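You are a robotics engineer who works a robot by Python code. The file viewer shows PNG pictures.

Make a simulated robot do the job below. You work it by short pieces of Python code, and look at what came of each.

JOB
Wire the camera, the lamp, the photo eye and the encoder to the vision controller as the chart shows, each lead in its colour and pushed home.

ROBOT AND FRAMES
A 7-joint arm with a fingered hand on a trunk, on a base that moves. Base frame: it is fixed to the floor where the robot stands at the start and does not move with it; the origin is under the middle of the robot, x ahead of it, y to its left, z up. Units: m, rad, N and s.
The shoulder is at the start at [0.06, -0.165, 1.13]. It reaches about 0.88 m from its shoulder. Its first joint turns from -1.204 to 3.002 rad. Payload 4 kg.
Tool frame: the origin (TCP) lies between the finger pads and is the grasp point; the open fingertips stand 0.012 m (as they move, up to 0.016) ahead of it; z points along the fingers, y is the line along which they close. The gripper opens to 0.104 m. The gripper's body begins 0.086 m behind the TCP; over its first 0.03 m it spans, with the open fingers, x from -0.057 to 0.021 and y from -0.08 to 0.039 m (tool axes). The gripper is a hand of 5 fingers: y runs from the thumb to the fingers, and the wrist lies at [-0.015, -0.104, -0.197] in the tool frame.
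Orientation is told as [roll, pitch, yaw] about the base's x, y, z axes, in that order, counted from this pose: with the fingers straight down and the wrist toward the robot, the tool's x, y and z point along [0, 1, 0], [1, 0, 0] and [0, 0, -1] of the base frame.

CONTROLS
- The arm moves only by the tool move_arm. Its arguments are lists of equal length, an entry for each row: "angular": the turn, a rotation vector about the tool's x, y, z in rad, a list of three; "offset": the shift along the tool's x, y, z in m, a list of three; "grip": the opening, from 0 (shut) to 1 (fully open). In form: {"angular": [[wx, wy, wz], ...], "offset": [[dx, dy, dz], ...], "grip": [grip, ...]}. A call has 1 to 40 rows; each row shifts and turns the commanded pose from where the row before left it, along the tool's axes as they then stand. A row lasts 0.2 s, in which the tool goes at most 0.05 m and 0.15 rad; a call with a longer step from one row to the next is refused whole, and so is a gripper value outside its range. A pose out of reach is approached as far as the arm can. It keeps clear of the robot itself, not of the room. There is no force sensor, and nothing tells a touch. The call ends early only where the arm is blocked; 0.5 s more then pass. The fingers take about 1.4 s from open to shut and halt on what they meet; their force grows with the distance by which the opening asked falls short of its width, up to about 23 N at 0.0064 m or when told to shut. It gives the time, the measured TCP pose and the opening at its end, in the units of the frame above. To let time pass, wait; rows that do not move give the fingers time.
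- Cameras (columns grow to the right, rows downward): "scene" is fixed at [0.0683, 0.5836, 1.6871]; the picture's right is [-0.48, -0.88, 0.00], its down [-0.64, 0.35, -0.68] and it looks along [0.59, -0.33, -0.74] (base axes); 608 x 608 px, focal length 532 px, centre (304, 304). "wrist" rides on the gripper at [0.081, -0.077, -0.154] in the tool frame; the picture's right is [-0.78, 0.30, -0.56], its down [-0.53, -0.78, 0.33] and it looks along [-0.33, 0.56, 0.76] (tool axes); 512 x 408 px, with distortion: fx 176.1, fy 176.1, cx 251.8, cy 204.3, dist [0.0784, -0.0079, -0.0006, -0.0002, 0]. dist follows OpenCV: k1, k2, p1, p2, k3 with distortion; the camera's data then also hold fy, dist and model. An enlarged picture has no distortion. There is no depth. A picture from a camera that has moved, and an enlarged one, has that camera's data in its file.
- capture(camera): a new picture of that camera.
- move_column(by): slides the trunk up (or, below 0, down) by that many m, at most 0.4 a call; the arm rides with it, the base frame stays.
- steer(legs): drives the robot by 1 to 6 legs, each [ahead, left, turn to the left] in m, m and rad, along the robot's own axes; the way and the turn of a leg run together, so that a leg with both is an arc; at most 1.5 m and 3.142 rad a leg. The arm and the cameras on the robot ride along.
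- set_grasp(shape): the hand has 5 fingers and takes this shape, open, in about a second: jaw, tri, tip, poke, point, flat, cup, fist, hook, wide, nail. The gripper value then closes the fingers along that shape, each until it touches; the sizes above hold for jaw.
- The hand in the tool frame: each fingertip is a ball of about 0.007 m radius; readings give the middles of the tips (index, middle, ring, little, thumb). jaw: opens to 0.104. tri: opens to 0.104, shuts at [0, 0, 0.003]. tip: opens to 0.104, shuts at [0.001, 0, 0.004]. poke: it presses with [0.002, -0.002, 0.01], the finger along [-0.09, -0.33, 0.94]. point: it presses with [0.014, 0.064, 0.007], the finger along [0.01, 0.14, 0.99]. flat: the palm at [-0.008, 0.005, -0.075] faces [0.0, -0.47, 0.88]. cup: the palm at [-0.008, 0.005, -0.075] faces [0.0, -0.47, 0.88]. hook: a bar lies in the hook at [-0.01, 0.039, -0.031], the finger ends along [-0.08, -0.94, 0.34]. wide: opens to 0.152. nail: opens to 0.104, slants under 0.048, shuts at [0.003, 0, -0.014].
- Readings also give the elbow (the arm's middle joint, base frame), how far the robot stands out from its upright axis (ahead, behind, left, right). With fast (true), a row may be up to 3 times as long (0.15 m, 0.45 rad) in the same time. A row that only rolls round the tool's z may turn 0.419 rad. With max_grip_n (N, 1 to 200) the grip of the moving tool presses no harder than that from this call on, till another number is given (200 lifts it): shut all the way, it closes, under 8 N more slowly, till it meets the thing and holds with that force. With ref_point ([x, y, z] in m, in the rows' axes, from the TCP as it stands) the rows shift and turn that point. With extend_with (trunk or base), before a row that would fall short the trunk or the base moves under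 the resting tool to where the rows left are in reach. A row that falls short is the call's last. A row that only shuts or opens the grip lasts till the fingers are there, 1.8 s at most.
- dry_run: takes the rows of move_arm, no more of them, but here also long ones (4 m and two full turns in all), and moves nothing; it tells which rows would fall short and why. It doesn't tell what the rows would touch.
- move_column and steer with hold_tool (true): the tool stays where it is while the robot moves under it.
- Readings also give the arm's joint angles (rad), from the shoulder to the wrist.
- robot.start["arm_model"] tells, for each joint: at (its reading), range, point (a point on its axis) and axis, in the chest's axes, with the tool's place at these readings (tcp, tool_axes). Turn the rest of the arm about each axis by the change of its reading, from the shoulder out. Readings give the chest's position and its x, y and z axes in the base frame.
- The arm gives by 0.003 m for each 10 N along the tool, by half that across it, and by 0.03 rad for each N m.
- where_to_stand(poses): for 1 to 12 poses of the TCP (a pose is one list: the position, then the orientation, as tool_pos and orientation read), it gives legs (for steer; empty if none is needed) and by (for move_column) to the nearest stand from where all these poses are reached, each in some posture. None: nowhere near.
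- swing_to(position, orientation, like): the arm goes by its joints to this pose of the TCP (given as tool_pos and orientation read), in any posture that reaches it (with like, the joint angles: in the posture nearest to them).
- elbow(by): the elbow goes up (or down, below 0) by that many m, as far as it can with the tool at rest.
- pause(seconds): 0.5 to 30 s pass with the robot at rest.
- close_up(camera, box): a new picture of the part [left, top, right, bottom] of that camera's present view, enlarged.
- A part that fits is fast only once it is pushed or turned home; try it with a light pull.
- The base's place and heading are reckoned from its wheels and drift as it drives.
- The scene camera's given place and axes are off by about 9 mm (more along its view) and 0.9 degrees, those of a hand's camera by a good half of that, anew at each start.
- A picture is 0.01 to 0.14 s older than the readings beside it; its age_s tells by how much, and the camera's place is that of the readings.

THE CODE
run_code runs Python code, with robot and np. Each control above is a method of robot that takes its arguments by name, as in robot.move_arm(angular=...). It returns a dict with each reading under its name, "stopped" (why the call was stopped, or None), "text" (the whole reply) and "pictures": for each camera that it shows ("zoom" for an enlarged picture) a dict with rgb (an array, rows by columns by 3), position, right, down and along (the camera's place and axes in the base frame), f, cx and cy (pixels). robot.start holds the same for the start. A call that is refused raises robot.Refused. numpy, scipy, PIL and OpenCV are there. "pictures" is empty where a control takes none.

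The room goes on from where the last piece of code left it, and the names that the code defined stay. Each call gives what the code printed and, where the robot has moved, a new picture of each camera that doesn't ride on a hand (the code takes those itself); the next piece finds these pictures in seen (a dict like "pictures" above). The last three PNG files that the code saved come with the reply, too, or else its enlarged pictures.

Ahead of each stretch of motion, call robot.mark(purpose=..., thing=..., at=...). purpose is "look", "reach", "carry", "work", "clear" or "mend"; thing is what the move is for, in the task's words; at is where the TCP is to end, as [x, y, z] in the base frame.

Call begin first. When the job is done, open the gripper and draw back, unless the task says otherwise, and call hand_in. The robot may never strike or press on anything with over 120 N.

Request:
begin()

```text
The code runs in /workdir/runs/start0.
time: 0.0
tool_pos: [0.3772, 0.0658, 1.2376]
orientation: [0.002, 0.001, -0.001]
finger_gap: 0.1037
shape: jaw
fingertips: [[0.006, 0.0576, 0.0028], [-0.0106, 0.0594, 0.0042], [-0.0274, 0.0586, 0.0003], [-0.043, 0.057, -0.019], [-0.0002, -0.0593, 0.0017]]
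joint angles: [2.169, 0.284, -1.157, 1.852, -1.503, 1.969, -1.571]
elbow: [0.3285, -0.2421, 1.3236]
trunk travel left (down, up): [-0.625, 0.285]
robot x, y, heading: [-0.001, 0.0002, 0.002]
stands out: [0.453, 0.24, 0.24, 0.312]
chest position: [0.0027, -0.0029, 1.1298]
chest axes: [[1.0, 0.0, -0.0022], [0.0, 1.0, 0.0012], [0.0022, -0.0012, 1.0]]
at 0 s; pictures: scene
```

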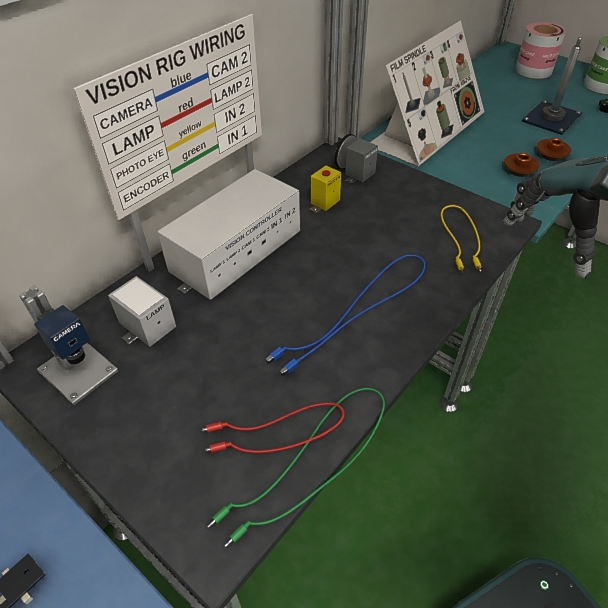

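```python
import json
from PIL import Image
s=robot.start
print({k:v for k,v in s.items() if k not in('pictures','text')})
for k,p in s['pictures'].items():
    print(k,{a:b for a,b in p.items() if a!='rgb'})
def save(p,name):
    Image.fromarray(p['rgb']).save(name)
r=robot.close_up(camera='scene',box=[60,0,290,230]); save(r['pictures']['zoom'],'z1.png')
r=robot.close_up(camera='scene',box=[190,180,310,300]); save(r['pictures']['zoom'],'z2.png')
print({a:b for a,b in r['pictures']['zoom'].items() if a!='rgb'}, r['pictures']['zoom']['rgb'].shape)
r=robot.capture(camera='wrist'); save(r['pictures']['wrist'],'w.png')
print({a:b for a,b in r['pictures']['wrist'].items() if a!='rgb'})
```

```text
{'stopped': None, 'time': 0.0, 'tool_pos': [0.3772, 0.0658, 1.2376], 'orientation': [0.002, 0.001, -0.001], 'finger_gap': 0.1037, 'shape': 'jaw', 'fingertips': [[0.006, 0.0576, 0.0028], [-0.0106, 0.0594, 0.0042], [-0.0274, 0.0586, 0.0003], [-0.043, 0.057, -0.019], [-0.0002, -0.0593, 0.0017]], 'joint angles': [2.169, 0.284, -1.157, 1.852, -1.503, 1.969, -1.571], 'elbow': [0.3285, -0.2421, 1.3236], 'trunk travel left (down, up)': [-0.625, 0.285], 'robot x, y, heading': [-0.001, 0.0002, 0.002], 'stands out': [0.453, 0.24, 0.24, 0.312], 'chest position': [0.0027, -0.0029, 1.1298], 'chest axes': [[1.0, 0.0, -0.0022], [0.0, 1.0, 0.0012], [0.0022, -0.0012, 1.0]], 'arm_model': {'at': [2.16857, 0.28414, -1.15663, 1.8511, -1.50238, 1.96856, -1.5708], 'range': [[-1.15192, 2.96706], [-0.40143, 2.56563], [-2.56563, 2.56563], [0.03491, 2.51327], [-2.86234, 2.86234], [-2.00713, 2.00713], [-3.00197, 3.00197]], 'point': [[0.0576, -0.0936, 0.0001], [0.0576, -0.1636, 0.0002], [0.1384, -0.1921, 0.0556], [0.3266, -0.2411, 0.1941], [0.3178, -0.1472, 0.2387], [0.2669, 0.0535, 0.3056], [0.3001, 0.0535, 0.2617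]], 'axis': [[0.0, -1.0, 0.0012], [0.5646, -0.001, -0.8254], [0.7922, -0.2797, 0.5423], [-0.61, -0.3855, 0.6923], [-0.234, 0.9224, 0.3074], [-0.797, -0.0008, -0.604], [0.604, -0.0011, -0.797]], 'slides': [False, False, False, False, False, False, False], 'tcp': [0.3719, 0.0683, 0.1086], 'tool_axes': [[0.0, 1.0, -0.0013], [1.0, 0.0, 0.0028], [0.0028, -0.0013, -1.0]]}}
scene {'position': array([0.0683, 0.5836, 1.6871]), 'right': array([-0.4812, -0.8766,  0.    ]), 'down': array([-0.6446,  0.3538, -0.6777]), 'along': array([ 0.5941, -0.3261, -0.7353]), 'f': 531.8, 'cx': 304.0, 'cy': 304.0, 'age_s': 0.079}
wrist {'position': array([0.2991, 0.1462, 1.3918]), 'right': array([ 0.2959, -0.778 ,  0.5542]), 'down': array([-0.7792, -0.5321, -0.331 ]), 'along': array([ 0.5524, -0.3339, -0.7638]), 'f': 176.1, 'cx': 251.8, 'cy': 204.3, 'fy': 176.1, 'dist': array([ 0.0784, -0.0079, -0.0006, -0.0002,  0.    ]), 'model': 'radial', 'age_s': 0.046}
{'position': array([0.0683, 0.5836, 1.6871]), 'right': array([-0.4812, -0.8766,  0.    ]), 'down': array([-0.6446,  0.3538, -0.6777]), 'along': array([ 0.5941, -0.3261, -0.7353]), 'f': 2694.6, 'cx': 577.6, 'cy': 628.3, 'age_s': 0.079} (608, 608, 3)
{'position': array([0.2991, 0.1462, 1.3918]), 'right': array([ 0.2959, -0.778 ,  0.5542]), 'down': array([-0.7792, -0.5321, -0.331 ]), 'along': array([ 0.5524, -0.3339, -0.7638]), 'f': 176.1, 'cx': 251.8, 'cy': 204.3, 'fy': 176.1, 'dist': array([ 0.0784, -0.0079, -0.0006, -0.0002,  0.    ]), 'model': 'radial', 'age_s': 0.046}
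at 0 s; pictures: z1.png, z2.png, w.png
```

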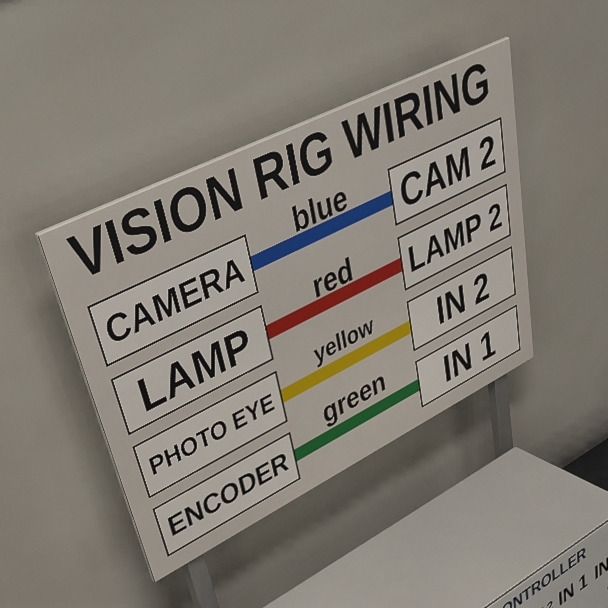

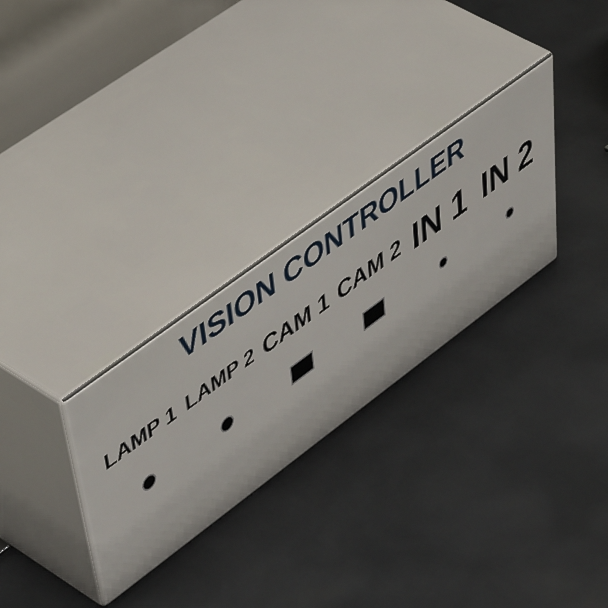

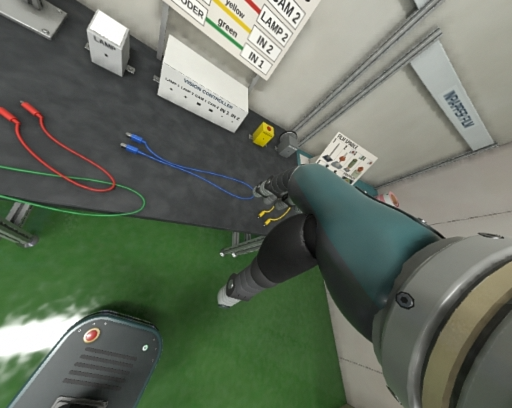

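```python
Z={}
def zoom(name,box,cam='scene'):
    r=robot.close_up(camera=cam,box=box); p=r['pictures']['zoom']; Z[name]=p; save(p,name+'.png'); return p
zoom('cam',[20,290,130,400]); zoom('lamp',[100,260,200,360]); zoom('eye',[290,120,390,220])
```

```text
at 0 s; pictures: cam.png, lamp.png, eye.png
```

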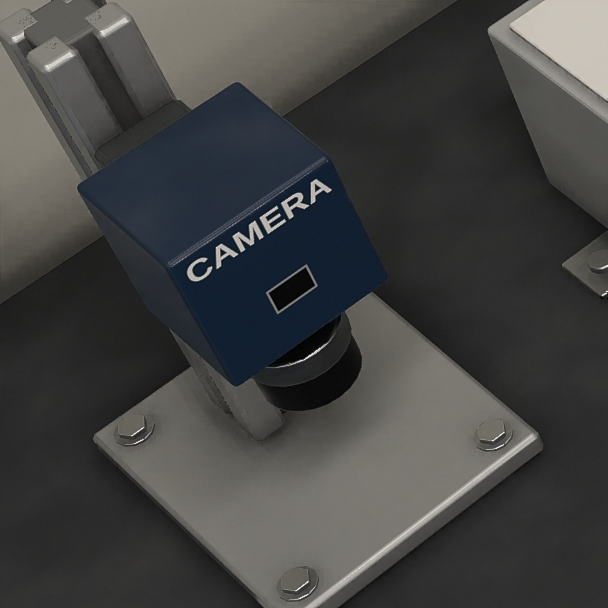

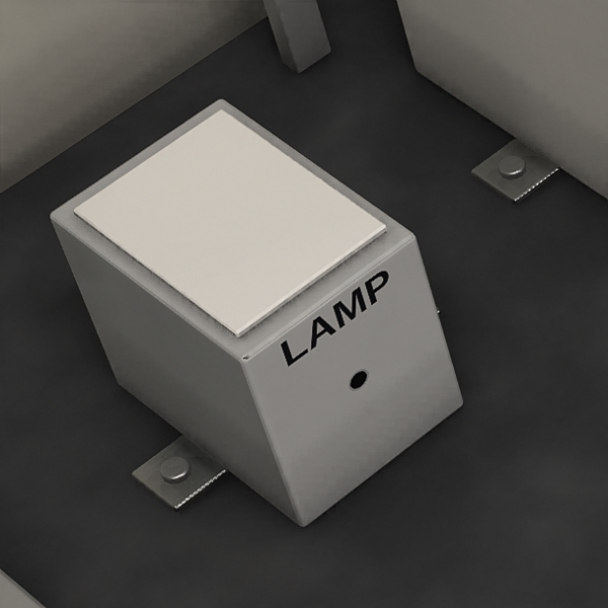

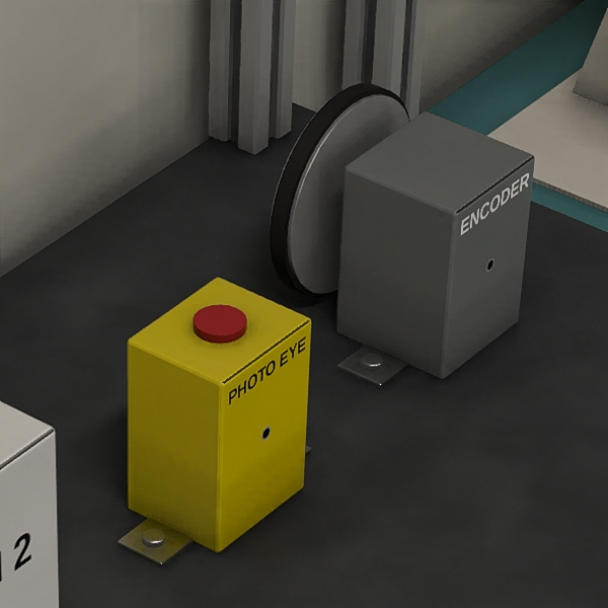

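```python
zoom('blue',[250,320,320,390]); zoom('redgreen',[170,410,310,550]); zoom('yellow',[420,190,520,290])
```

```text
at 0 s; pictures: blue.png, redgreen.png, yellow.png
```

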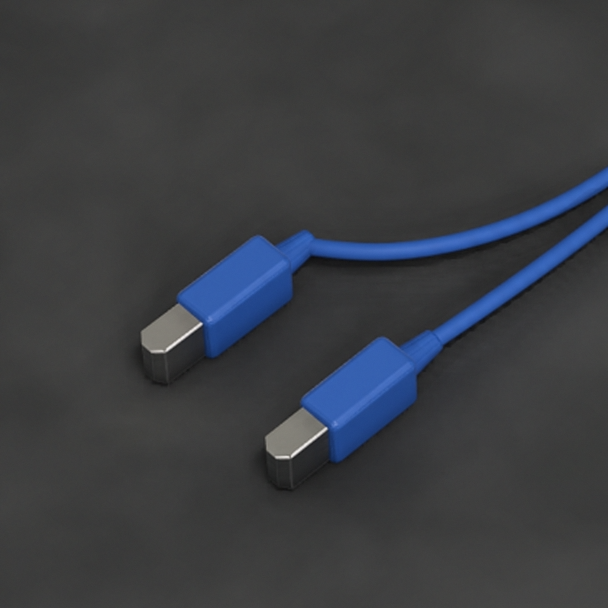

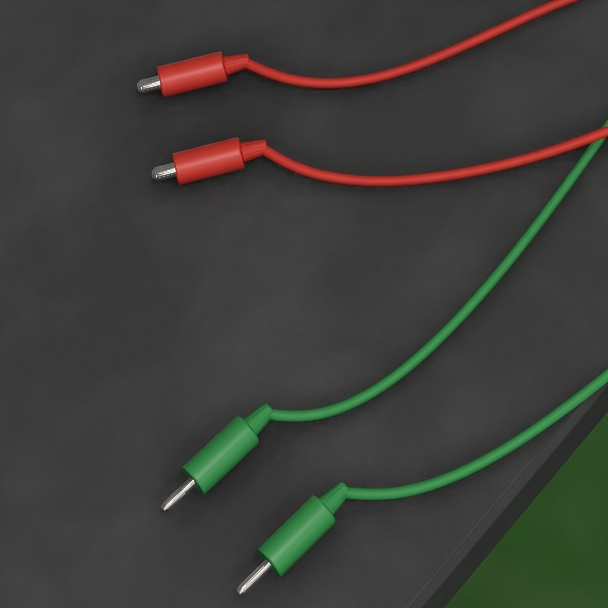

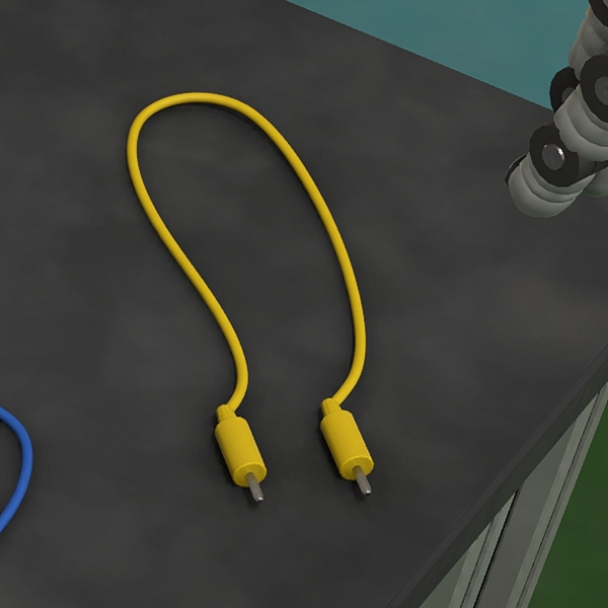

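```python
zoom('w_ctrl',[150,35,260,135],'wrist'); zoom('w_blue',[105,115,165,165],'wrist'); zoom('w_eye',[240,110,310,170],'wrist')
for k in ['w_ctrl','w_blue','w_eye']:
    print({a:b for a,b in Z[k].items() if a!='rgb'},Z[k]['rgb'].shape)
```

```text
{'position': array([0.2991, 0.1462, 1.3918]), 'right': array([ 0.2959, -0.778 ,  0.5542]), 'down': array([-0.7792, -0.5321, -0.331 ]), 'along': array([ 0.5524, -0.3339, -0.7638]), 'f': 778.0, 'cx': 455.2, 'cy': 705.0, 'age_s': 0.046} (410, 512, 3)
{'position': array([0.2991, 0.1462, 1.3918]), 'right': array([ 0.2959, -0.778 ,  0.5542]), 'down': array([-0.7792, -0.5321, -0.331 ]), 'along': array([ 0.5524, -0.3339, -0.7638]), 'f': 1477.0, 'cx': 1193.7, 'cy': 722.9, 'age_s': 0.046} (410, 512, 3)
{'position': array([0.2991, 0.1462, 1.3918]), 'right': array([ 0.2959, -0.778 ,  0.5542]), 'down': array([-0.7792, -0.5321, -0.331 ]), 'along': array([ 0.5524, -0.3339, -0.7638]), 'f': 1235.5, 'cx': 95.3, 'cy': 647.3, 'age_s': 0.046} (410, 512, 3)
at 0 s; pictures: w_ctrl.png, w_blue.png, w_eye.png
```

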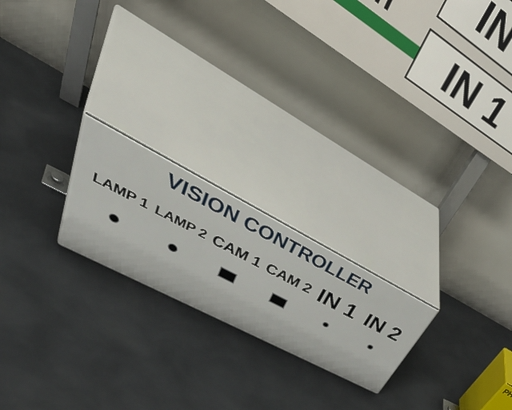

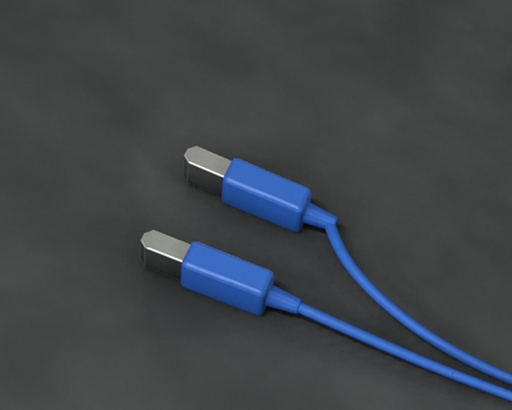

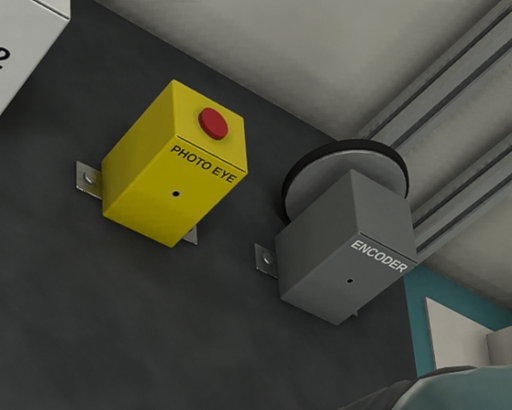

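```python
def ray(p,u,v):
    d=np.array(p['along'])+np.array(p['right'])*(u-p['cx'])/p['f']+np.array(p['down'])*(v-p['cy'])/p['f']
    return np.array(p['position'],float), d/np.linalg.norm(d)
def tri(obs):
    A=np.zeros((3,3));b=np.zeros(3);R=[]
    for p,u,v in obs:
        o,d=ray(p,u,v);M=np.eye(3)-np.outer(d,d);A+=M;b+=M@o;R.append((o,M))
    X=np.linalg.solve(A,b)
    return X,[np.linalg.norm(M@(X-o)) for o,M in R]
def onz(p,u,v,z):
    o,d=ray(p,u,v);return o+d*(z-o[2])/d[2]
def proj(p,X):
    q=np.array(X)-p['position'];z=q@p['along'];return p['cx']+p['f']*(q@p['right'])/z,p['cy']+p['f']*(q@p['down'])/z
np.set_printoptions(precision=4,suppress=True,linewidth=160)
zoom('ctrl',[190,180,310,300])
for n,a,b in [('L1',(149,482),(114,218)),('L2',(227,423),(173,247.5)),('C1',(302,367),(227.5,275)),('C2',(374,314),(278,300.5)),('I1',(443,262),(325.5,324.5)),('I2',(509.5,212),(370,347)),('bl',(104,605),(58,241)),('br',(557,258),(378,393)),('tl',(63,402),(85,113)),('tr',(552,54),(439,308))]:
    print(n,*tri([(Z['ctrl'],*a),(Z['w_ctrl'],*b)]))
for n,a,b in [('eye',(266,433),(176,194)),('enc',(490,265),(350,281)),('eyebl',(218,551),(171,247))]:
    print(n,*tri([(Z['eye'],*a),(Z['w_eye'],*b)]))
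for n,a,b in [('b1',(165,351),(188,156)),('b2',(291,457),(145,240)),('b1tail',(312,240),(335,220)),('b2tail',(437,337),(301,306))]:
    print(n,*tri([(Z['blue'],*a),(Z['w_blue'],*b)]))
zoom('w_lamp',[75,0,145,85],'wrist'); zoom('w_red',[0,85,60,135],'wrist'); zoom('w_yel',[245,190,305,240],'wrist')
```

```text
L1 [0.8558 0.3537 0.9051] [np.float64(0.0017475471977579015), np.float64(0.0017475471977579306)]
L2 [0.8721 0.3112 0.9058] [np.float64(0.0019774690474735285), np.float64(0.0019774690474734006)]
C1 [0.8879 0.269  0.9066] [np.float64(0.002202116465902), np.float64(0.002202116465902222)]
C2 [0.9033 0.227  0.9074] [np.float64(0.002323025367574497), np.float64(0.00232302536757457)]
I1 [0.9193 0.1849 0.9081] [np.float64(0.0026366331224286976), np.float64(0.002636633122428622)]
I2 [0.9353 0.1428 0.9087] [np.float64(0.002944718624373818), np.float64(0.002944718624373651)]
bl [0.8436 0.3851 0.8592] [np.float64(0.0009779018475379359), np.float64(0.0009779018475376676)]
br [0.9467 0.1123 0.8626] [np.float64(0.0019927155679843236), np.float64(0.0019927155679841896)]
tl [0.846  0.3856 0.9718] [np.float64(0.0018444812309437186), np.float64(0.0018444812309437596)]
tr [0.9477 0.1138 0.978 ] [np.float64(0.002573270360632155), np.float64(0.0025732703606321143)]
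eye [ 0.992  -0.0074  0.9063] [np.float64(0.00357628019937887), np.float64(0.003576280199379292)]
enc [ 1.0483 -0.1531  0.9075] [np.float64(0.004382772781369453), np.float64(0.004382772781369302)]
eyebl [ 1.1075 -0.0575  0.7682] [np.float64(0.010079603123586854), np.float64(0.010079603123587015)]
b1 [0.631  0.3507 0.8731] [np.float64(0.00048398230093567573), np.float64(0.00048398230093543856)]
b2 [0.5928 0.3397 0.8738] [np.float64(0.0009503561866370962), np.float64(0.0009503561866369952)]
b1tail [0.6455 0.3071 0.8689] [np.float64(0.00036238631065375014), np.float64(0.00036238631065369593)]
b2tail [0.608  0.2953 0.8686] [np.float64(6.598332259712902e-05), np.float64(6.598332259688824e-05)]
at 0 s; pictures: w_lamp.png, w_red.png, w_yel.png
```

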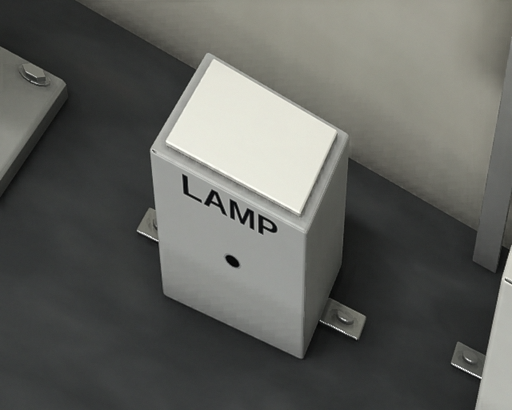

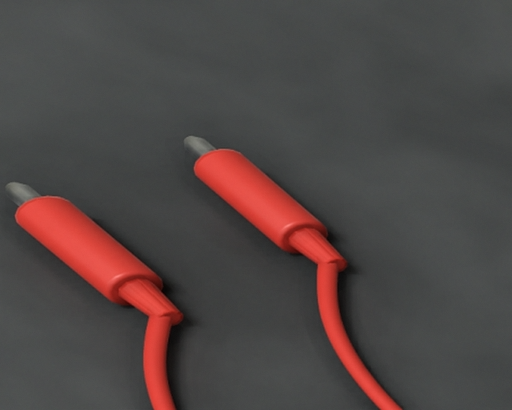

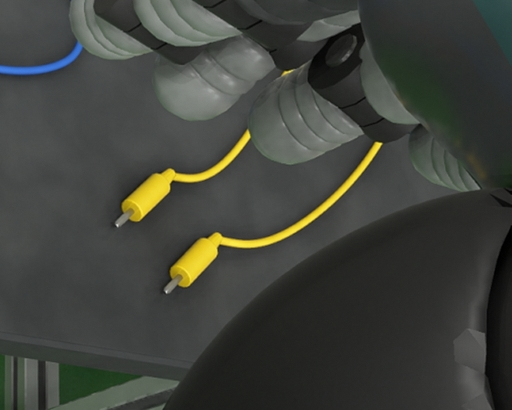

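```python
zoom('blue1',[260,340,300,380]); zoom('csock',[240,230,275,265]); zoom('w_blue2',[116,126,148,158],'wrist')
```

```text
at 0 s; pictures: blue1.png, csock.png, w_blue2.png
```

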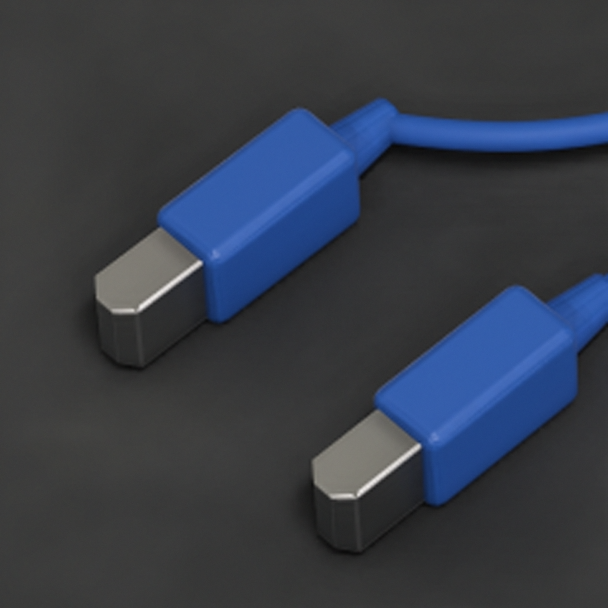

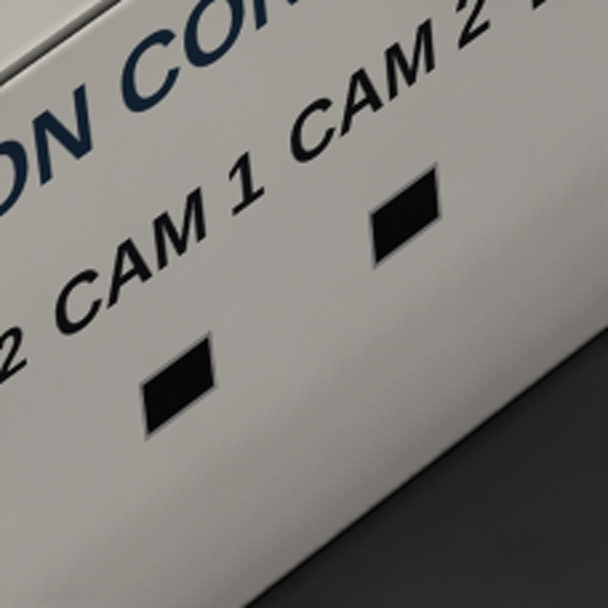

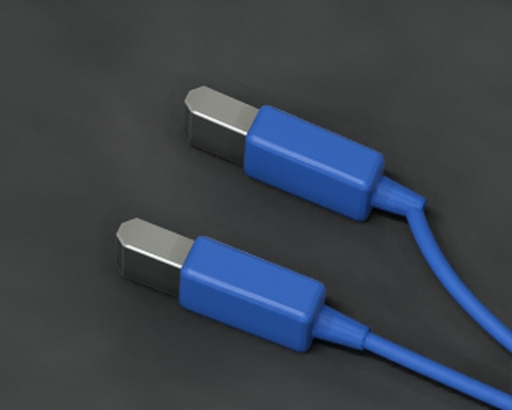

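```python
def onplane(p,u,v,P0,nrm):
    o,d=ray(p,u,v);return o+d*((np.array(P0)-o)@nrm)/(d@nrm)
yaw=np.arctan2(0.0795,0.211); N=np.array([np.cos(yaw),np.sin(yaw),0]);T=np.array([-N[1],N[0],0]);K=np.array([0,0,1.])
def tf(X): return np.array([X@N,X@T,X[2]])
print(np.degrees(yaw))
P0=np.array([0.9033,0.227,0.9074])
for uv in [(372,215),(435,168),(439,216),(376,264)]:
    print('sock',tf(onplane(Z['csock'],*uv,P0,N)))
p=Z['blue1']
# top face of shell
for uv in [(161,227),(203,262),(137,311),(95,277),(112,311),(96,297)]:
    print('shell top',tf(onz(p,*uv,0.874)))
A=onz(p,137,311,0.874); d=onz(p,203,262,0.874)-A; d/=np.linalg.norm(d); nn=np.cross(d,K)
print('shell bottom',tf(onplane(p,141,366,A,nn)),tf(onplane(p,207,320,A,nn)))
for uv in [(158,215),(213,260),(356,156),(302,106)]:
    print('body top',tf(onz(p,*uv,0.876)))
A=onz(p,213,260,0.876); print('body bottom',tf(onplane(p,218,324,A,nn)))
sc=s['pictures']['scene']
zt=0.86
for n,uv in [('corner FL',(222,606)),('corner FR',(540,222)),('corner BL',(0,368)),('corner BR',(338,137)),('wall',(100,293))]:
    X=onz(sc,*uv,zt);print(n,X,tf(X))
for n,k,uv in [('r1tip','redgreen',(137,87)),('r1f','redgreen',(160,81)),('r1b','redgreen',(224,67)),('r1t','redgreen',(248,61)),('r2tip','redgreen',(152,174)),('r2f','redgreen',(176,169)),('r2b','redgreen',(241,154)),('g1tip','redgreen',(163,509)),('g1f','redgreen',(193,480)),('g1b','redgreen',(249,427)),('g2tip','redgreen',(239,592)),('g2f','redgreen',(269,562)),('g2b','redgreen',(325,506)),('y1tip','yellow',(260,500)),('y1f','yellow',(250,475)),('y1b','yellow',(230,423)),('y2tip','yellow',(367,492)),('y2f','yellow',(357,468)),('y2b','yellow',(336,417))]:
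    X=onz(Z[k],*uv,zt+0.007);print(n,X,tf(X))
X,e=tri([(Z['lamp'],358,379),(Z['w_lamp'],232,261)]);print('lamp',X,tf(X),e)
for n,X in [('L2',[0.8721,0.3112,0.9058]),('C2',P0),('I1',[0.9193,0.1849,0.9081]),('I2',[0.9353,0.1428,0.9087]),('eye',[0.992,-0.0074,0.9063]),('enc',[1.0483,-0.1531,0.9075])]: print(n,tf(np.array(X)))
for uv in [(94,440),(542,440),(380,293)]: print('camplate',tf(onz(Z['cam'],*uv,0.868)))
for nn_ in [0.88,0.9,0.92,0.94]:
    print(nn_,[tf(onplane(Z['cam'],*uv,N*nn_,N)) for uv in [(292,289),(170,265),(330,157),(235,388),(388,277)]])
```

```text
20.645267747275916
sock [ 0.9253 -0.0994  0.9149]
sock [ 0.9253 -0.1121  0.9151]
sock [ 0.9253 -0.1123  0.9063]
sock [ 0.9253 -0.0995  0.9059]
shell top [0.7197 0.095  0.874 ]
shell top [0.7119 0.0956 0.874 ]
shell top [0.713  0.1065 0.874 ]
shell top [0.7206 0.1061 0.874 ]
shell top [0.7154 0.1085 0.874 ]
shell top [0.7184 0.1083 0.874 ]
shell bottom [0.713  0.1066 0.8625] [0.7119 0.0956 0.8619]
body top [0.7201 0.0949 0.876 ]
body top [0.7101 0.0956 0.876 ]
body top [0.7075 0.0718 0.876 ]
body top [0.7181 0.0703 0.876 ]
body bottom [0.7101 0.0955 0.8625]
corner FL [0.2915 0.591  0.86  ] [0.4811 0.4503 0.86  ]
corner FR [ 0.6976 -0.4256  0.86  ] [ 0.5028 -0.6442  0.86  ]
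corner BL [0.8698 0.8039 0.86  ] [1.0974 0.4456 0.86  ]
corner BR [ 1.2805 -0.1972  0.86  ] [ 1.1287 -0.636   0.86  ]
wall [0.9765 0.5869 0.86  ] [1.1207 0.2049 0.86  ]
r1tip [0.5572 0.5164 0.867 ] [0.7035 0.2868 0.867 ]
r1f [0.5553 0.5074 0.867 ] [0.6985 0.2791 0.867 ]
r1b [0.5488 0.4827 0.867 ] [0.6838 0.2582 0.867 ]
r1t [0.5467 0.4732 0.867 ] [0.6785 0.2501 0.867 ]
r2tip [0.5192 0.5251 0.867 ] [0.671  0.3083 0.867 ]
r2f [0.5167 0.5162 0.867 ] [0.6655 0.3008 0.867 ]
r2b [0.5105 0.4917 0.867 ] [0.6511 0.2801 0.867 ]
g1tip [0.3987 0.5686 0.867 ] [0.5736 0.3915 0.867 ]
g1f [0.403  0.5556 0.867 ] [0.573  0.3779 0.867 ]
g1b [0.4108 0.531  0.867 ] [0.5717 0.3521 0.867 ]
g2tip [0.3604 0.5563 0.867 ] [0.5334 0.3935 0.867 ]
g2f [0.3646 0.5434 0.867 ] [0.5327 0.38   0.867 ]
g2b [0.3725 0.5187 0.867 ] [0.5315 0.3541 0.867 ]
y1tip [ 0.6454 -0.1351  0.867 ] [ 0.5563 -0.354   0.867 ]
y1f [ 0.6575 -0.1406  0.867 ] [ 0.5657 -0.3634  0.867 ]
y1b [ 0.6831 -0.1525  0.867 ] [ 0.5854 -0.3836  0.867 ]
y2tip [ 0.6298 -0.1722  0.867 ] [ 0.5287 -0.3832  0.867 ]
y2f [ 0.6414 -0.1776  0.867 ] [ 0.5376 -0.3924  0.867 ]
y2b [ 0.6666 -0.1895  0.867 ] [ 0.5569 -0.4123  0.867 ]
lamp [0.7981 0.5061 0.8978] [0.9253 0.1922 0.8978] [np.float64(0.0013282649449685832), np.float64(0.0013282649449686734)]
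L2 [ 0.9258 -0.0163  0.9058]
C2 [ 0.9253 -0.1061  0.9074]
I1 [ 0.9255 -0.1511  0.9081]
I2 [ 0.9256 -0.1961  0.9087]
eye [ 0.9257 -0.3567  0.9063]
enc [ 0.927  -0.5129  0.9075]
camplate [1.033  0.4029 0.868 ]
camplate [0.9173 0.3037 0.868 ]
camplate [1.0139 0.3026 0.868 ]
0.88 [array([0.88  , 0.3633, 1.0374]), array([0.88  , 0.3883, 1.0716]), array([0.88  , 0.3384, 1.0724]), array([0.88  , 0.389 , 1.0173]), array([0.88  , 0.3381, 1.019 ])]
0.9 [array([0.9   , 0.3581, 1.0161]), array([0.9   , 0.3839, 1.0514]), array([0.9   , 0.3324, 1.0522]), array([0.9   , 0.3847, 0.9953]), array([0.9   , 0.332 , 0.9971])]
0.92 [array([0.92  , 0.3529, 0.9949]), array([0.92  , 0.3795, 1.0313]), array([0.92  , 0.3264, 1.0321]), array([0.92  , 0.3803, 0.9734]), array([0.92  , 0.326 , 0.9752])]
0.94 [array([0.94  , 0.3476, 0.9736]), array([0.94  , 0.3751, 1.0111]), array([0.94  , 0.3204, 1.012 ]), array([0.94  , 0.376 , 0.9514]), array([0.94  , 0.32  , 0.9533])]
at 0 s; pictures: none, as the robot has not moved
```

```python
from scipy.spatial.transform import Rotation as Rot
from scipy.optimize import least_squares
R0=np.array([[0,1,0],[1,0,0],[0,0,-1.]]).T
def o2R(o): return Rot.from_euler('xyz',o).as_matrix()@R0
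def R2o(R): return Rot.from_matrix(R@R0.T).as_euler('xyz')
am=s['arm_model']; Q0=np.array(am['at']); AX=np.array(am['axis']); AX/=np.linalg.norm(AX,axis=1)[:,None]; PT=np.array(am['point']); RG=np.array(am['range'])
def fk(q):
    R=np.eye(3);p=np.zeros(3);pts=[]
    for i in range(7):
        pts.append(R@PT[i]+p)
        Ri=Rot.from_rotvec(AX[i]*(q[i]-Q0[i])).as_matrix()
        p=p+R@(PT[i]-Ri@PT[i]);R=R@Ri
    return R@np.array(am['tcp'])+p,R@np.array(am['tool_axes']).T,np.array(pts)
def W(n,t,z): return N*n+T*t+K*z
def grip_R(d,lean,roll=0.):
    # d: plug axis; lean back; roll about the axis (thumb going up)
    d=np.array(d,float);d/=np.linalg.norm(d); y=np.cross(d,K);y/=np.linalg.norm(y); up=np.cross(y,d)
    x=np.cos(lean)*d+np.sin(lean)*up; z=np.cross(x,y)
    return Rot.from_rotvec(d*roll).as_matrix()@np.array([x,y,z]).T
def hd(a): a=np.radians(a); return N*np.cos(a)+T*np.sin(a)
def ik(P,R,base,h,q0,w=0.003):
    Rb=Rot.from_euler('z',base[2]).as_matrix(); Pc=Rb.T@(P-np.array([base[0],base[1],h])); Rc=Rb.T@R
    mid=RG.mean(1);half=(RG[:,1]-RG[:,0])/2
    def f(q):
        p,r,_=fk(q); return np.r_[p-Pc,0.2*Rot.from_matrix(r@Rc.T).as_rotvec(),w*((q-mid)/half)**3]
    o=least_squares(f,np.clip(q0,RG[:,0]+1e-3,RG[:,1]-1e-3),bounds=(RG[:,0],RG[:,1]))
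    return o.x,np.linalg.norm(o.fun[:6]),fk(o.x)[2][3]+[0,0,h]
print(grip_R(N,0,np.pi/2), N, T)
th=np.radians(28);rd=np.radians
poses={'b1':(W(.714,.08,.872),grip_R(hd(85),th)),'cam':(W(.91,.351,.989),grip_R(N,th,rd(90))),'C2':(W(.91,-.106,.906),grip_R(N,th,rd(90))),
'r1':(W(.69,.268,.872),grip_R(hd(55),th)),'lamp':(W(.91,.192,.9),grip_R(N,th,rd(45))),'L2':(W(.91,-.016,.906),grip_R(N,th,rd(45))),
'y1':(W(.575,-.373,.872),grip_R(hd(135),th)),'eye':(W(.91,-.357,.906),grip_R(N,th,rd(45))),'I2':(W(.91,-.196,.906),grip_R(N,th,rd(45))),
'g1':(W(.572,.365,.872),grip_R(hd(87),th)),'g2':(W(.532,.365,.872),grip_R(hd(87),th)),'enc':(W(.91,-.513,.906),grip_R(N,th,rd(45))),'I1':(W(.91,-.151,.906),grip_R(N,th,rd(10)))}
for bn,bt,bh,h in [(0.2,0.2,0,1.2),(0.2,0.0,0,1.2),(0.2,-0.1,0,1.2)]:
    B=W(bn,bt,0);base=(B[0],B[1],yaw+bh);print('base',bn,bt,bh,h)
    for k,(P,R) in poses.items():
        q,e,el=ik(P,R,base,h,Q0); print(' ',k,np.round(q,2),round(e,4),np.round(el,2))
```

```text
[[ 0.9358 -0.     -0.3526]
 [ 0.3526 -0.      0.9358]
 [-0.     -1.     -0.    ]] [0.9358 0.3526 0.    ] [-0.3526  0.9358  0.    ]
base 0.2 0.2 0 1.2
  b1 [ 0.69  1.05 -1.03  2.03 -2.44  0.81 -1.84] 0.0 [ 0.18 -0.45  1.07]
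  cam [ 1.27  0.29 -1.38  1.15 -1.55  0.66 -0.41] 0.0 [ 0.38 -0.24  1.11]
  C2 [ 1.15  0.66 -1.13  0.38 -0.89  1.29 -1.67] 0.0002 [ 0.32 -0.36  1.09]
  r1 [ 1.56  0.27 -2.1   2.01 -2.58  1.43 -0.32] 0.0001 [ 0.39 -0.24  1.19]
  lamp [ 1.42  0.38 -1.65  1.2  -1.91  1.09 -0.33] 0.0 [ 0.38 -0.27  1.15]
  L2 [ 1.35  0.76 -1.51  1.22 -1.81  1.06 -0.75] 0.0 [ 0.31 -0.38  1.14]
  y1 [-1.15  2.01 -0.14  0.85 -2.86 -1.4  -1.78] 0.0317 [ 0.2  -0.47  1.24]
  eye [ 1.34  0.72 -1.28  0.13 -1.45  1.05 -1.91] 0.0326 [ 0.32 -0.37  1.15]
  I2 [ 1.3   0.85 -1.39  0.82 -1.58  1.06 -1.32] 0.0 [ 0.29 -0.41  1.14]
  g1 [ 1.41  0.2  -2.01  2.16 -2.79  1.36 -0.65] 0.0001 [ 0.39 -0.21  1.14]
  g2 [ 1.46  0.1  -2.09  2.24 -2.79  1.45 -0.49] 0.0001 [ 0.39 -0.18  1.15]
  enc [ 1.32  0.85 -1.4   0.12 -1.3   0.84 -1.98] 0.1087 [ 0.29 -0.41  1.14]
  I1 [ 1.48  0.77 -1.77  1.19 -2.2   1.21 -0.73] 0.0 [ 0.31 -0.39  1.17]
base 0.2 0.0 0 1.2
  b1 [ 1.15  0.56 -1.59  1.94 -2.7   1.06 -1.26] 0.0001 [ 0.33 -0.33  1.08]
  cam [ 1.35 -0.38 -1.46  0.37 -1.35  0.61 -0.6 ] 0.0003 [ 0.36 -0.02  1.14]
  C2 [ 1.01  0.66 -1.11  1.07 -1.18  0.85 -1.11] 0.0 [ 0.3  -0.36  1.06]
  r1 [ 1.44 -0.26 -1.94  1.45 -2.43  1.48 -0.44] 0.0001 [ 0.38 -0.06  1.15]
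  lamp [ 1.4  -0.2  -1.66  0.65 -1.89  1.11 -0.31] 0.0001 [ 0.38 -0.08  1.14]
  L2 [ 1.42  0.4  -1.64  1.21 -1.91  1.09 -0.34] 0.0 [ 0.37 -0.28  1.15]
  y1 [-0.92  2.26 -0.32  1.52 -2.64 -1.02 -1.87] 0.0001 [ 0.24 -0.43  1.31]
  eye [ 1.31  0.86 -1.41  0.95 -1.64  1.05 -1.17] 0.0 [ 0.29 -0.41  1.14]
  I2 [ 1.36  0.73 -1.52  1.24 -1.82  1.06 -0.7 ] 0.0 [ 0.32 -0.38  1.15]
  g1 [ 1.3  -0.34 -1.87  1.54 -2.64  1.33 -0.79] 0.0001 [ 0.36 -0.03  1.11]
  g2 [ 1.27 -0.37 -1.88  1.61 -2.66  1.43 -0.73] 0.0001 [ 0.35 -0.02  1.1 ]
  enc [ 1.35  0.67 -1.29  0.13 -1.46  1.1  -1.87] 0.0141 [ 0.33 -0.36  1.15]
  I1 [ 1.55  0.41 -1.91  1.22 -2.11  1.38 -0.4 ] 0.0 [ 0.38 -0.28  1.19]
base 0.2 -0.1 0 1.2
  b1 [ 1.34  0.24 -1.81  1.76 -2.65  1.07 -1.  ] 0.0001 [ 0.38 -0.23  1.12]
  cam [ 1.34 -0.4  -1.57  0.54 -1.57  0.44 -0.24] 0.0643 [ 0.35 -0.01  1.13]
  C2 [ 1.05  0.53 -1.2   1.13 -1.34  0.72 -0.88] 0.0 [ 0.32 -0.32  1.06]
  r1 [ 1.06 -0.4  -1.58  1.16 -2.86  1.51 -0.8 ] 0.0229 [ 0.32 -0.01  1.05]
  lamp [ 1.35 -0.4  -1.57  0.45 -2.01  1.03 -0.3 ] 0.0314 [ 0.36 -0.01  1.13]
  L2 [ 1.44  0.15 -1.68  1.04 -1.9   1.11 -0.25] 0.0 [ 0.39 -0.2   1.15]
  y1 [ 2.08  1.49 -2.57  2.15 -1.62  0.61 -3.  ] 0.0819 [ 0.1 -0.5  1.2]
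  eye [ 1.33  0.81 -1.48  1.17 -1.76  1.05 -0.86] 0.0 [ 0.3  -0.4   1.14]
  I2 [ 1.4   0.57 -1.59  1.26 -1.89  1.08 -0.47] 0.0 [ 0.35 -0.33  1.15]
  g1 [ 1.   -0.4  -1.64  1.31 -2.86  1.19 -1.1 ] 0.0429 [ 0.31 -0.01  1.03]
  g2 [ 0.98 -0.4  -1.67  1.39 -2.86  1.25 -1.05] 0.0474 [ 0.31 -0.01  1.03]
  enc [ 1.31  0.84 -1.38  0.75 -1.56  1.07 -1.39] 0.0 [ 0.29 -0.4   1.14]
  I1 [ 1.55  0.16 -1.92  1.07 -2.05  1.44 -0.33] 0.0 [ 0.4  -0.2   1.19]
at 0 s; pictures: none, as the robot has not moved
```

```python
robot.mark(purpose='reach',thing='blue lead',at=[0.64,0.33,0.872])
r=robot.set_grasp(shape='tip'); print(r['text'])
zoom('h1',[490,130,608,290]); zoom('h2',[200,150,330,320],'wrist')
save(robot.capture(camera='wrist')['pictures']['wrist'],'w.png')
```

```text
time: 0.9
tool_pos: [0.3767, 0.0655, 1.2375]
orientation: [0.002, 0.001, -0.001]
finger_gap: 0.1032
shape: tip
fingertips: [[0.0013, 0.058, 0.0028], [-0.0086, -0.0036, -0.0413], [-0.0243, -0.0072, -0.0498], [-0.0368, -0.0098, -0.0561], [-0.0002, -0.0593, 0.0017]]
joint angles: [2.168, 0.286, -1.155, 1.854, -1.501, 1.969, -1.569]
elbow: [0.3285, -0.2421, 1.3236]
trunk travel left (down, up): [-0.625, 0.285]
robot x, y, heading: [-0.001, 0.0002, 0.002]
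stands out: [0.444, 0.24, 0.24, 0.312]
chest position: [0.0027, -0.0029, 1.1298]
chest axes: [[1.0, 0.0, -0.0021], [0.0, 1.0, 0.0012], [0.0021, -0.0012, 1.0]]
at 1 s; pictures: scene, h1.png, h2.png, w.png
```

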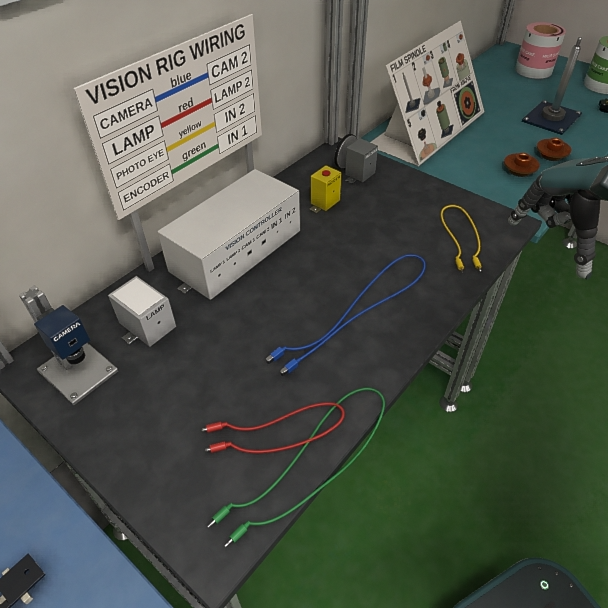

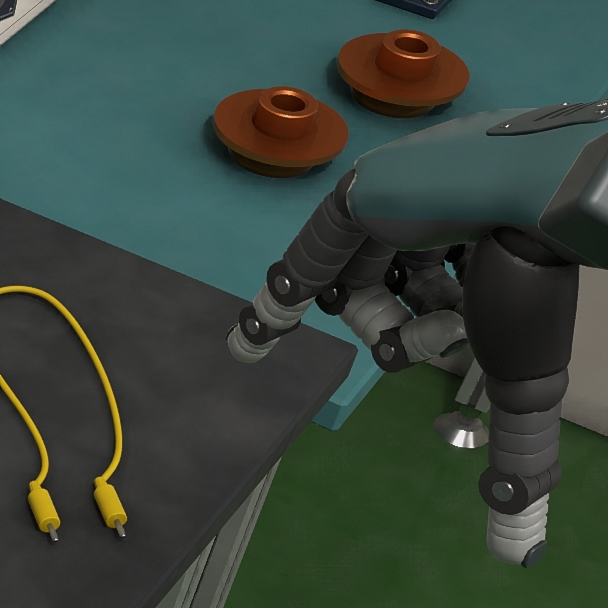

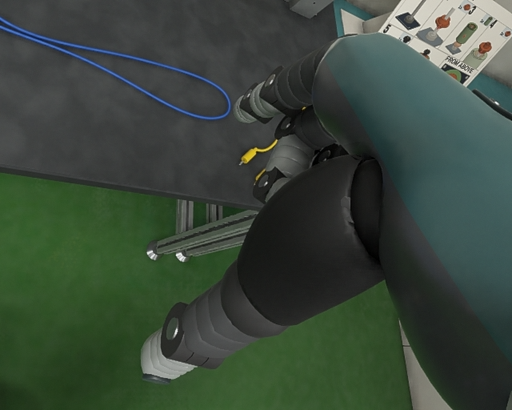

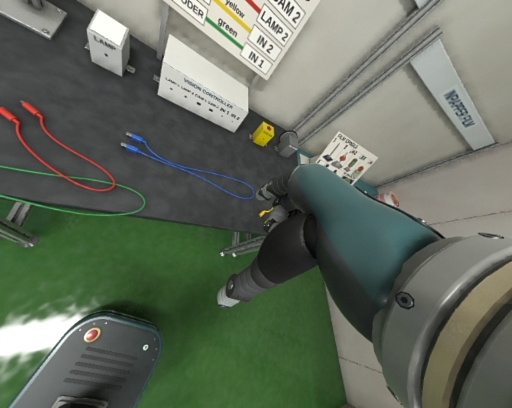

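```python
th=rd(30)
poses={'b1':(W(.714,.08,.872),grip_R(hd(85),th)),'cam':(W(.91,.351,.989),grip_R(N,th,rd(90))),'C2':(W(.91,-.106,.906),grip_R(N,th,rd(90))),
'r1':(W(.69,.268,.872),grip_R(hd(55),th)),'lamp':(W(.91,.192,.9),grip_R(N,th,rd(45))),'L2':(W(.91,-.016,.906),grip_R(N,th,rd(35))),
'g1':(W(.572,.365,.872),grip_R(hd(87),th)),'g2':(W(.532,.365,.872),grip_R(hd(87),th)),'I1':(W(.91,-.151,.906),grip_R(N,th,rd(10)))}
print(robot.where_to_stand(poses=[list(P)+list(R2o(R)) for P,R in poses.values()])['text'])
for bn,bt,bh,h in [(0.21,0.12,0,1.13),(0.21,0.12,0,1.25),(0.21,0.15,0,1.2)]:
    B=W(bn,bt,0);base=(B[0],B[1],yaw+bh);print('base',bn,bt,bh,h)
    for k,(P,R) in poses.items():
        q,e,el=ik(P,R,base,h,Q0); print(' ',k,np.round(q,2),round(e,4),np.round(el,2))
```

```text
solution.py:74: UserWarning: Gimbal lock detected. Setting third angle to zero since it is not possible to uniquely determine all angles.
legs: [[0.3, 0.225, 0.0]]
by: 0.1
base 0.21 0.12 0 1.13
  b1 [ 1.02  0.94 -1.26  2.16 -2.46  1.01 -1.57] 0.0001 [ 0.24 -0.43  1.02]
  cam [ 1.44  0.13 -1.47  1.12 -1.64  0.67 -0.1 ] 0.0 [ 0.39 -0.19  1.09]
  C2 [ 1.11  0.87 -1.12  1.06 -1.03  1.02 -1.19] 0.0 [ 0.27 -0.41  1.04]
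  r1 [ 1.75  0.05 -2.02  1.96 -2.32  1.45 -0.25] 0.0 [ 0.39 -0.16  1.18]
  lamp [ 1.56  0.23 -1.69  1.2  -1.86  1.18 -0.17] 0.0 [ 0.39 -0.22  1.13]
  L2 [ 1.58  0.63 -1.68  1.39 -1.91  1.25 -0.42] 0.0 [ 0.34 -0.35  1.13]
  g1 [ 1.62 -0.05 -1.91  2.07 -2.52  1.37 -0.55] 0.0001 [ 0.4  -0.13  1.14]
  g2 [ 1.64 -0.13 -1.93  2.14 -2.51  1.45 -0.43] 0.0001 [ 0.39 -0.1   1.15]
  I1 [ 1.65  0.71 -1.84  1.38 -2.15  1.38 -0.56] 0.0 [ 0.33 -0.37  1.15]
base 0.21 0.12 0 1.25
  b1 [ 0.5   0.78 -0.94  1.98 -2.69  0.9  -1.8 ] 0.0001 [ 0.19 -0.39  1.03]
  cam [ 1.24  0.08 -1.48  0.99 -1.67  0.53 -0.26] 0.0 [ 0.38 -0.17  1.14]
  C2 [ 0.94  0.71 -1.03  0.79 -1.01  1.   -1.46] 0.0 [ 0.28 -0.37  1.1 ]
  r1 [ 1.43  0.02 -2.12  1.78 -2.61  1.44 -0.23] 0.0001 [ 0.39 -0.15  1.19]
  lamp [ 1.34  0.18 -1.7   1.07 -2.02  1.03 -0.17] 0.0 [ 0.39 -0.2   1.17]
  L2 [ 1.36  0.58 -1.68  1.29 -2.07  1.09 -0.38] 0.0 [ 0.35 -0.33  1.19]
  g1 [ 1.29 -0.04 -2.05  1.89 -2.85  1.32 -0.58] 0.0001 [ 0.38 -0.13  1.15]
  g2 [ 1.28 -0.1  -2.09  1.96 -2.86  1.43 -0.5 ] 0.0001 [ 0.38 -0.11  1.15]
  I1 [ 1.42  0.65 -1.85  1.26 -2.29  1.23 -0.46] 0.0 [ 0.34 -0.35  1.2 ]
base 0.21 0.15 0 1.2
  b1 [ 0.64  0.93 -1.    2.07 -2.55  0.91 -1.76] 0.0001 [ 0.2  -0.43  1.03]
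  cam [ 1.31  0.19 -1.46  1.14 -1.68  0.6  -0.19] 0.0 [ 0.38 -0.21  1.11]
  C2 [ 1.02  0.8  -1.08  0.84 -0.97  1.06 -1.42] 0.0 [ 0.28 -0.39  1.08]
  r1 [ 1.57  0.11 -2.11  1.94 -2.54  1.45 -0.22] 0.0001 [ 0.4  -0.19  1.19]
  lamp [ 1.43  0.28 -1.69  1.21 -1.96  1.09 -0.18] 0.0 [ 0.39 -0.24  1.15]
  L2 [ 1.43  0.67 -1.65  1.35 -2.01  1.15 -0.45] 0.0 [ 0.33 -0.36  1.16]
  g1 [ 1.42  0.04 -2.02  2.06 -2.76  1.36 -0.56] 0.0001 [ 0.39 -0.16  1.14]
  g2 [ 1.44 -0.04 -2.07  2.13 -2.76  1.46 -0.45] 0.0001 [ 0.39 -0.13  1.15]
  I1 [ 1.5   0.74 -1.81  1.32 -2.25  1.27 -0.56] 0.0 [ 0.32 -0.38  1.18]
at 1 s; pictures: scene
```

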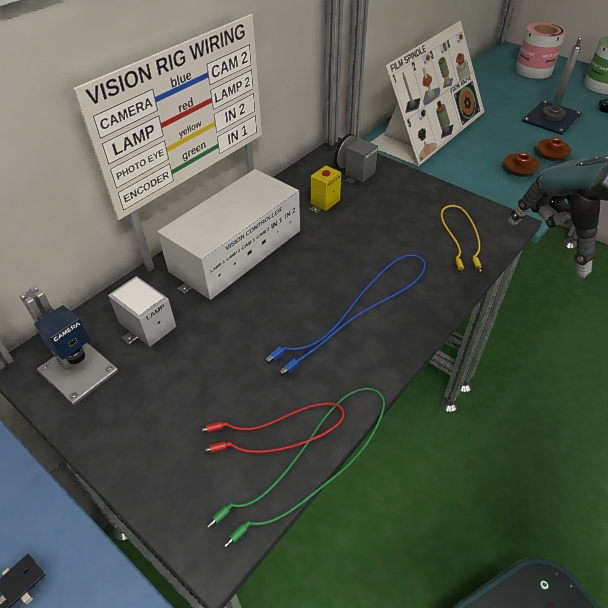

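```python
import cv2, warnings
from scipy import ndimage as ndi
warnings.filterwarnings('ignore')
LM={'L1':W(.9255,.029,.905),'L2':W(.9255,-.0163,.9058),'C1':W(.9255,-.061,.9066),'C2':W(.9255,-.1061,.9074),'I1':W(.9255,-.1511,.9081),'I2':W(.9255,-.1961,.9087),
'eye':W(.9257,-.3567,.9063),'enc':W(.927,-.5129,.9075),'lamp':W(.9253,.1922,.8978),'cam':W(.9255,.3515,.989)}
def pix(p,X):
    q=np.array(X)-p['position'];z=q@p['along']
    if z<=0.01: return None
    x=(q@p['right'])/z;y=(q@p['down'])/z
    if 'dist' in p and p['dist'] is not None:
        k1,k2,p1,p2,k3=p['dist'];r2=x*x+y*y
        if r2>5: return None
        g=1+k1*r2+k2*r2*r2
        x,y=x*g+2*p1*x*y+p2*(r2+2*x*x),y*g+p1*(r2+2*y*y)+2*p2*x*y
    return np.array([p['cx']+p['f']*x,p['cy']+p['f']*y])
def look(cam,full,X,half=None,name=None):
    uv=pix(full,X)
    if uv is None: return None
    H,Wd=full['rgb'].shape[:2]
    if not(3<uv[0]<Wd-3 and 3<uv[1]<H-3): return None
    hx=half or Wd/12; hy=hx*H/Wd
    cx=np.clip(uv[0],hx,Wd-hx);cy=np.clip(uv[1],hy,H-hy)
    p=robot.close_up(camera=cam,box=[int(round(cx-hx)),int(round(cy-hy)),int(round(cx+hx)),int(round(cy+hy))])['pictures']['zoom']
    if name: Z[name]=p; save(p,name+'.png')
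    return p
def blob(p,X,rad=0.008,uv=None):
    g=p['rgb'].astype(float).max(2); gs=ndi.gaussian_filter(g,1.0)
    u,v=proj(p,X) if uv is None else uv
    sc_=p['f']/((np.array(X)-p['position'])@p['along']); R=rad*sc_
    yy,xx=np.mgrid[:g.shape[0],:g.shape[1]]; m=(xx-u)**2+(yy-v)**2<R*R
    if m.sum()<10: return None
    i=np.argmin(np.where(m,gs+3*((xx-u)**2+(yy-v)**2)/R**2,1e9)); y0,x0=np.unravel_index(i,g.shape); lo=gs[y0,x0]
    bg=np.median(gs[((xx-x0)**2+(yy-y0)**2<(0.011*sc_)**2)&(gs>lo+12)])
    lab,_=ndi.label(gs<lo+0.5*(bg-lo)); c=lab==lab[y0,x0]
    if not np.isfinite(bg) or c.sum()==0: return None
    lo=np.percentile(gs[c],30)
    w=np.clip((bg-g)/(bg-lo)*2-0.5,0,1)*ndi.binary_dilation(c,iterations=2)
    return (w*xx).sum()/w.sum()+0.5,(w*yy).sum()/w.sum()+0.5,w.sum()/sc_**2*1e6
def sheet(items,name,sz=120,cols=5):
    ims=[]
    for lab,p,u,v,hw in items:
        M=np.array([[sz/(2*hw),0,sz/2-(u-0.5)*sz/(2*hw)],[0,sz/(2*hw),sz/2-(v-0.5)*sz/(2*hw)]])
        im=cv2.warpAffine(np.ascontiguousarray(p['rgb']),M,(sz,sz),flags=cv2.INTER_CUBIC)
        cv2.circle(im,(sz//2,sz//2),1,(255,0,0),-1);cv2.putText(im,lab,(2,12),0,0.45,(0,255,255),1);ims.append(im)
    while len(ims)%cols: ims.append(np.zeros((sz,sz,3),np.uint8))
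    Image.fromarray(np.vstack([np.hstack(ims[i:i+cols]) for i in range(0,len(ims),cols)])).save(name)
def camdat(p): return {k:(np.array(p[k],float) if k in('position','right','down','along') else p[k]) for k in('position','right','down','along','f','cx','cy')}
def survey(cam,names,rad=0.010,LMs=None):
    LMs=LMs or LM
    full=robot.capture(camera=cam)['pictures'][cam]; out={};items=[]
    for k in names:
        p=look(cam,full,LMs[k])
        if p is None: continue
        b=blob(p,LMs[k],rad)
        if b is None: continue
        out[k]=(camdat(p),b[0],b[1],b[2]); items.append((cam[0]+k+' %.0f'%b[2],p,b[0],b[1],0.012*p['f']/((LMs[k]-p['position'])@p['along'])))
    return out,items
So,it1=survey('scene',list(LM),0.007); Wo,it2=survey('wrist',list(LM),0.007)
sheet(it1+it2,'sheet.png')
wp=robot.capture(camera='wrist')['pictures']['wrist']
Rt=o2R(r['orientation']);print(Rt.T@(wp['position']-r['tool_pos']),Rt.T@np.array([wp['right'],wp['down'],wp['along']]).T)
print(r.keys())
```

```text
[ 0.0804 -0.0781 -0.1541] [[-0.7774 -0.5328 -0.3344]
 [ 0.2962 -0.7789  0.5527]
 [-0.5551  0.3305  0.7634]]
dict_keys(['stopped', 'text', 'time', 'tool_pos', 'orientation', 'finger_gap', 'shape', 'fingertips', 'joint angles', 'elbow', 'trunk travel left (down, up)', 'robot x, y, heading', 'stands out', 'chest position', 'chest axes', 'pictures'])
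at 1 s; pictures: sheet.png
```

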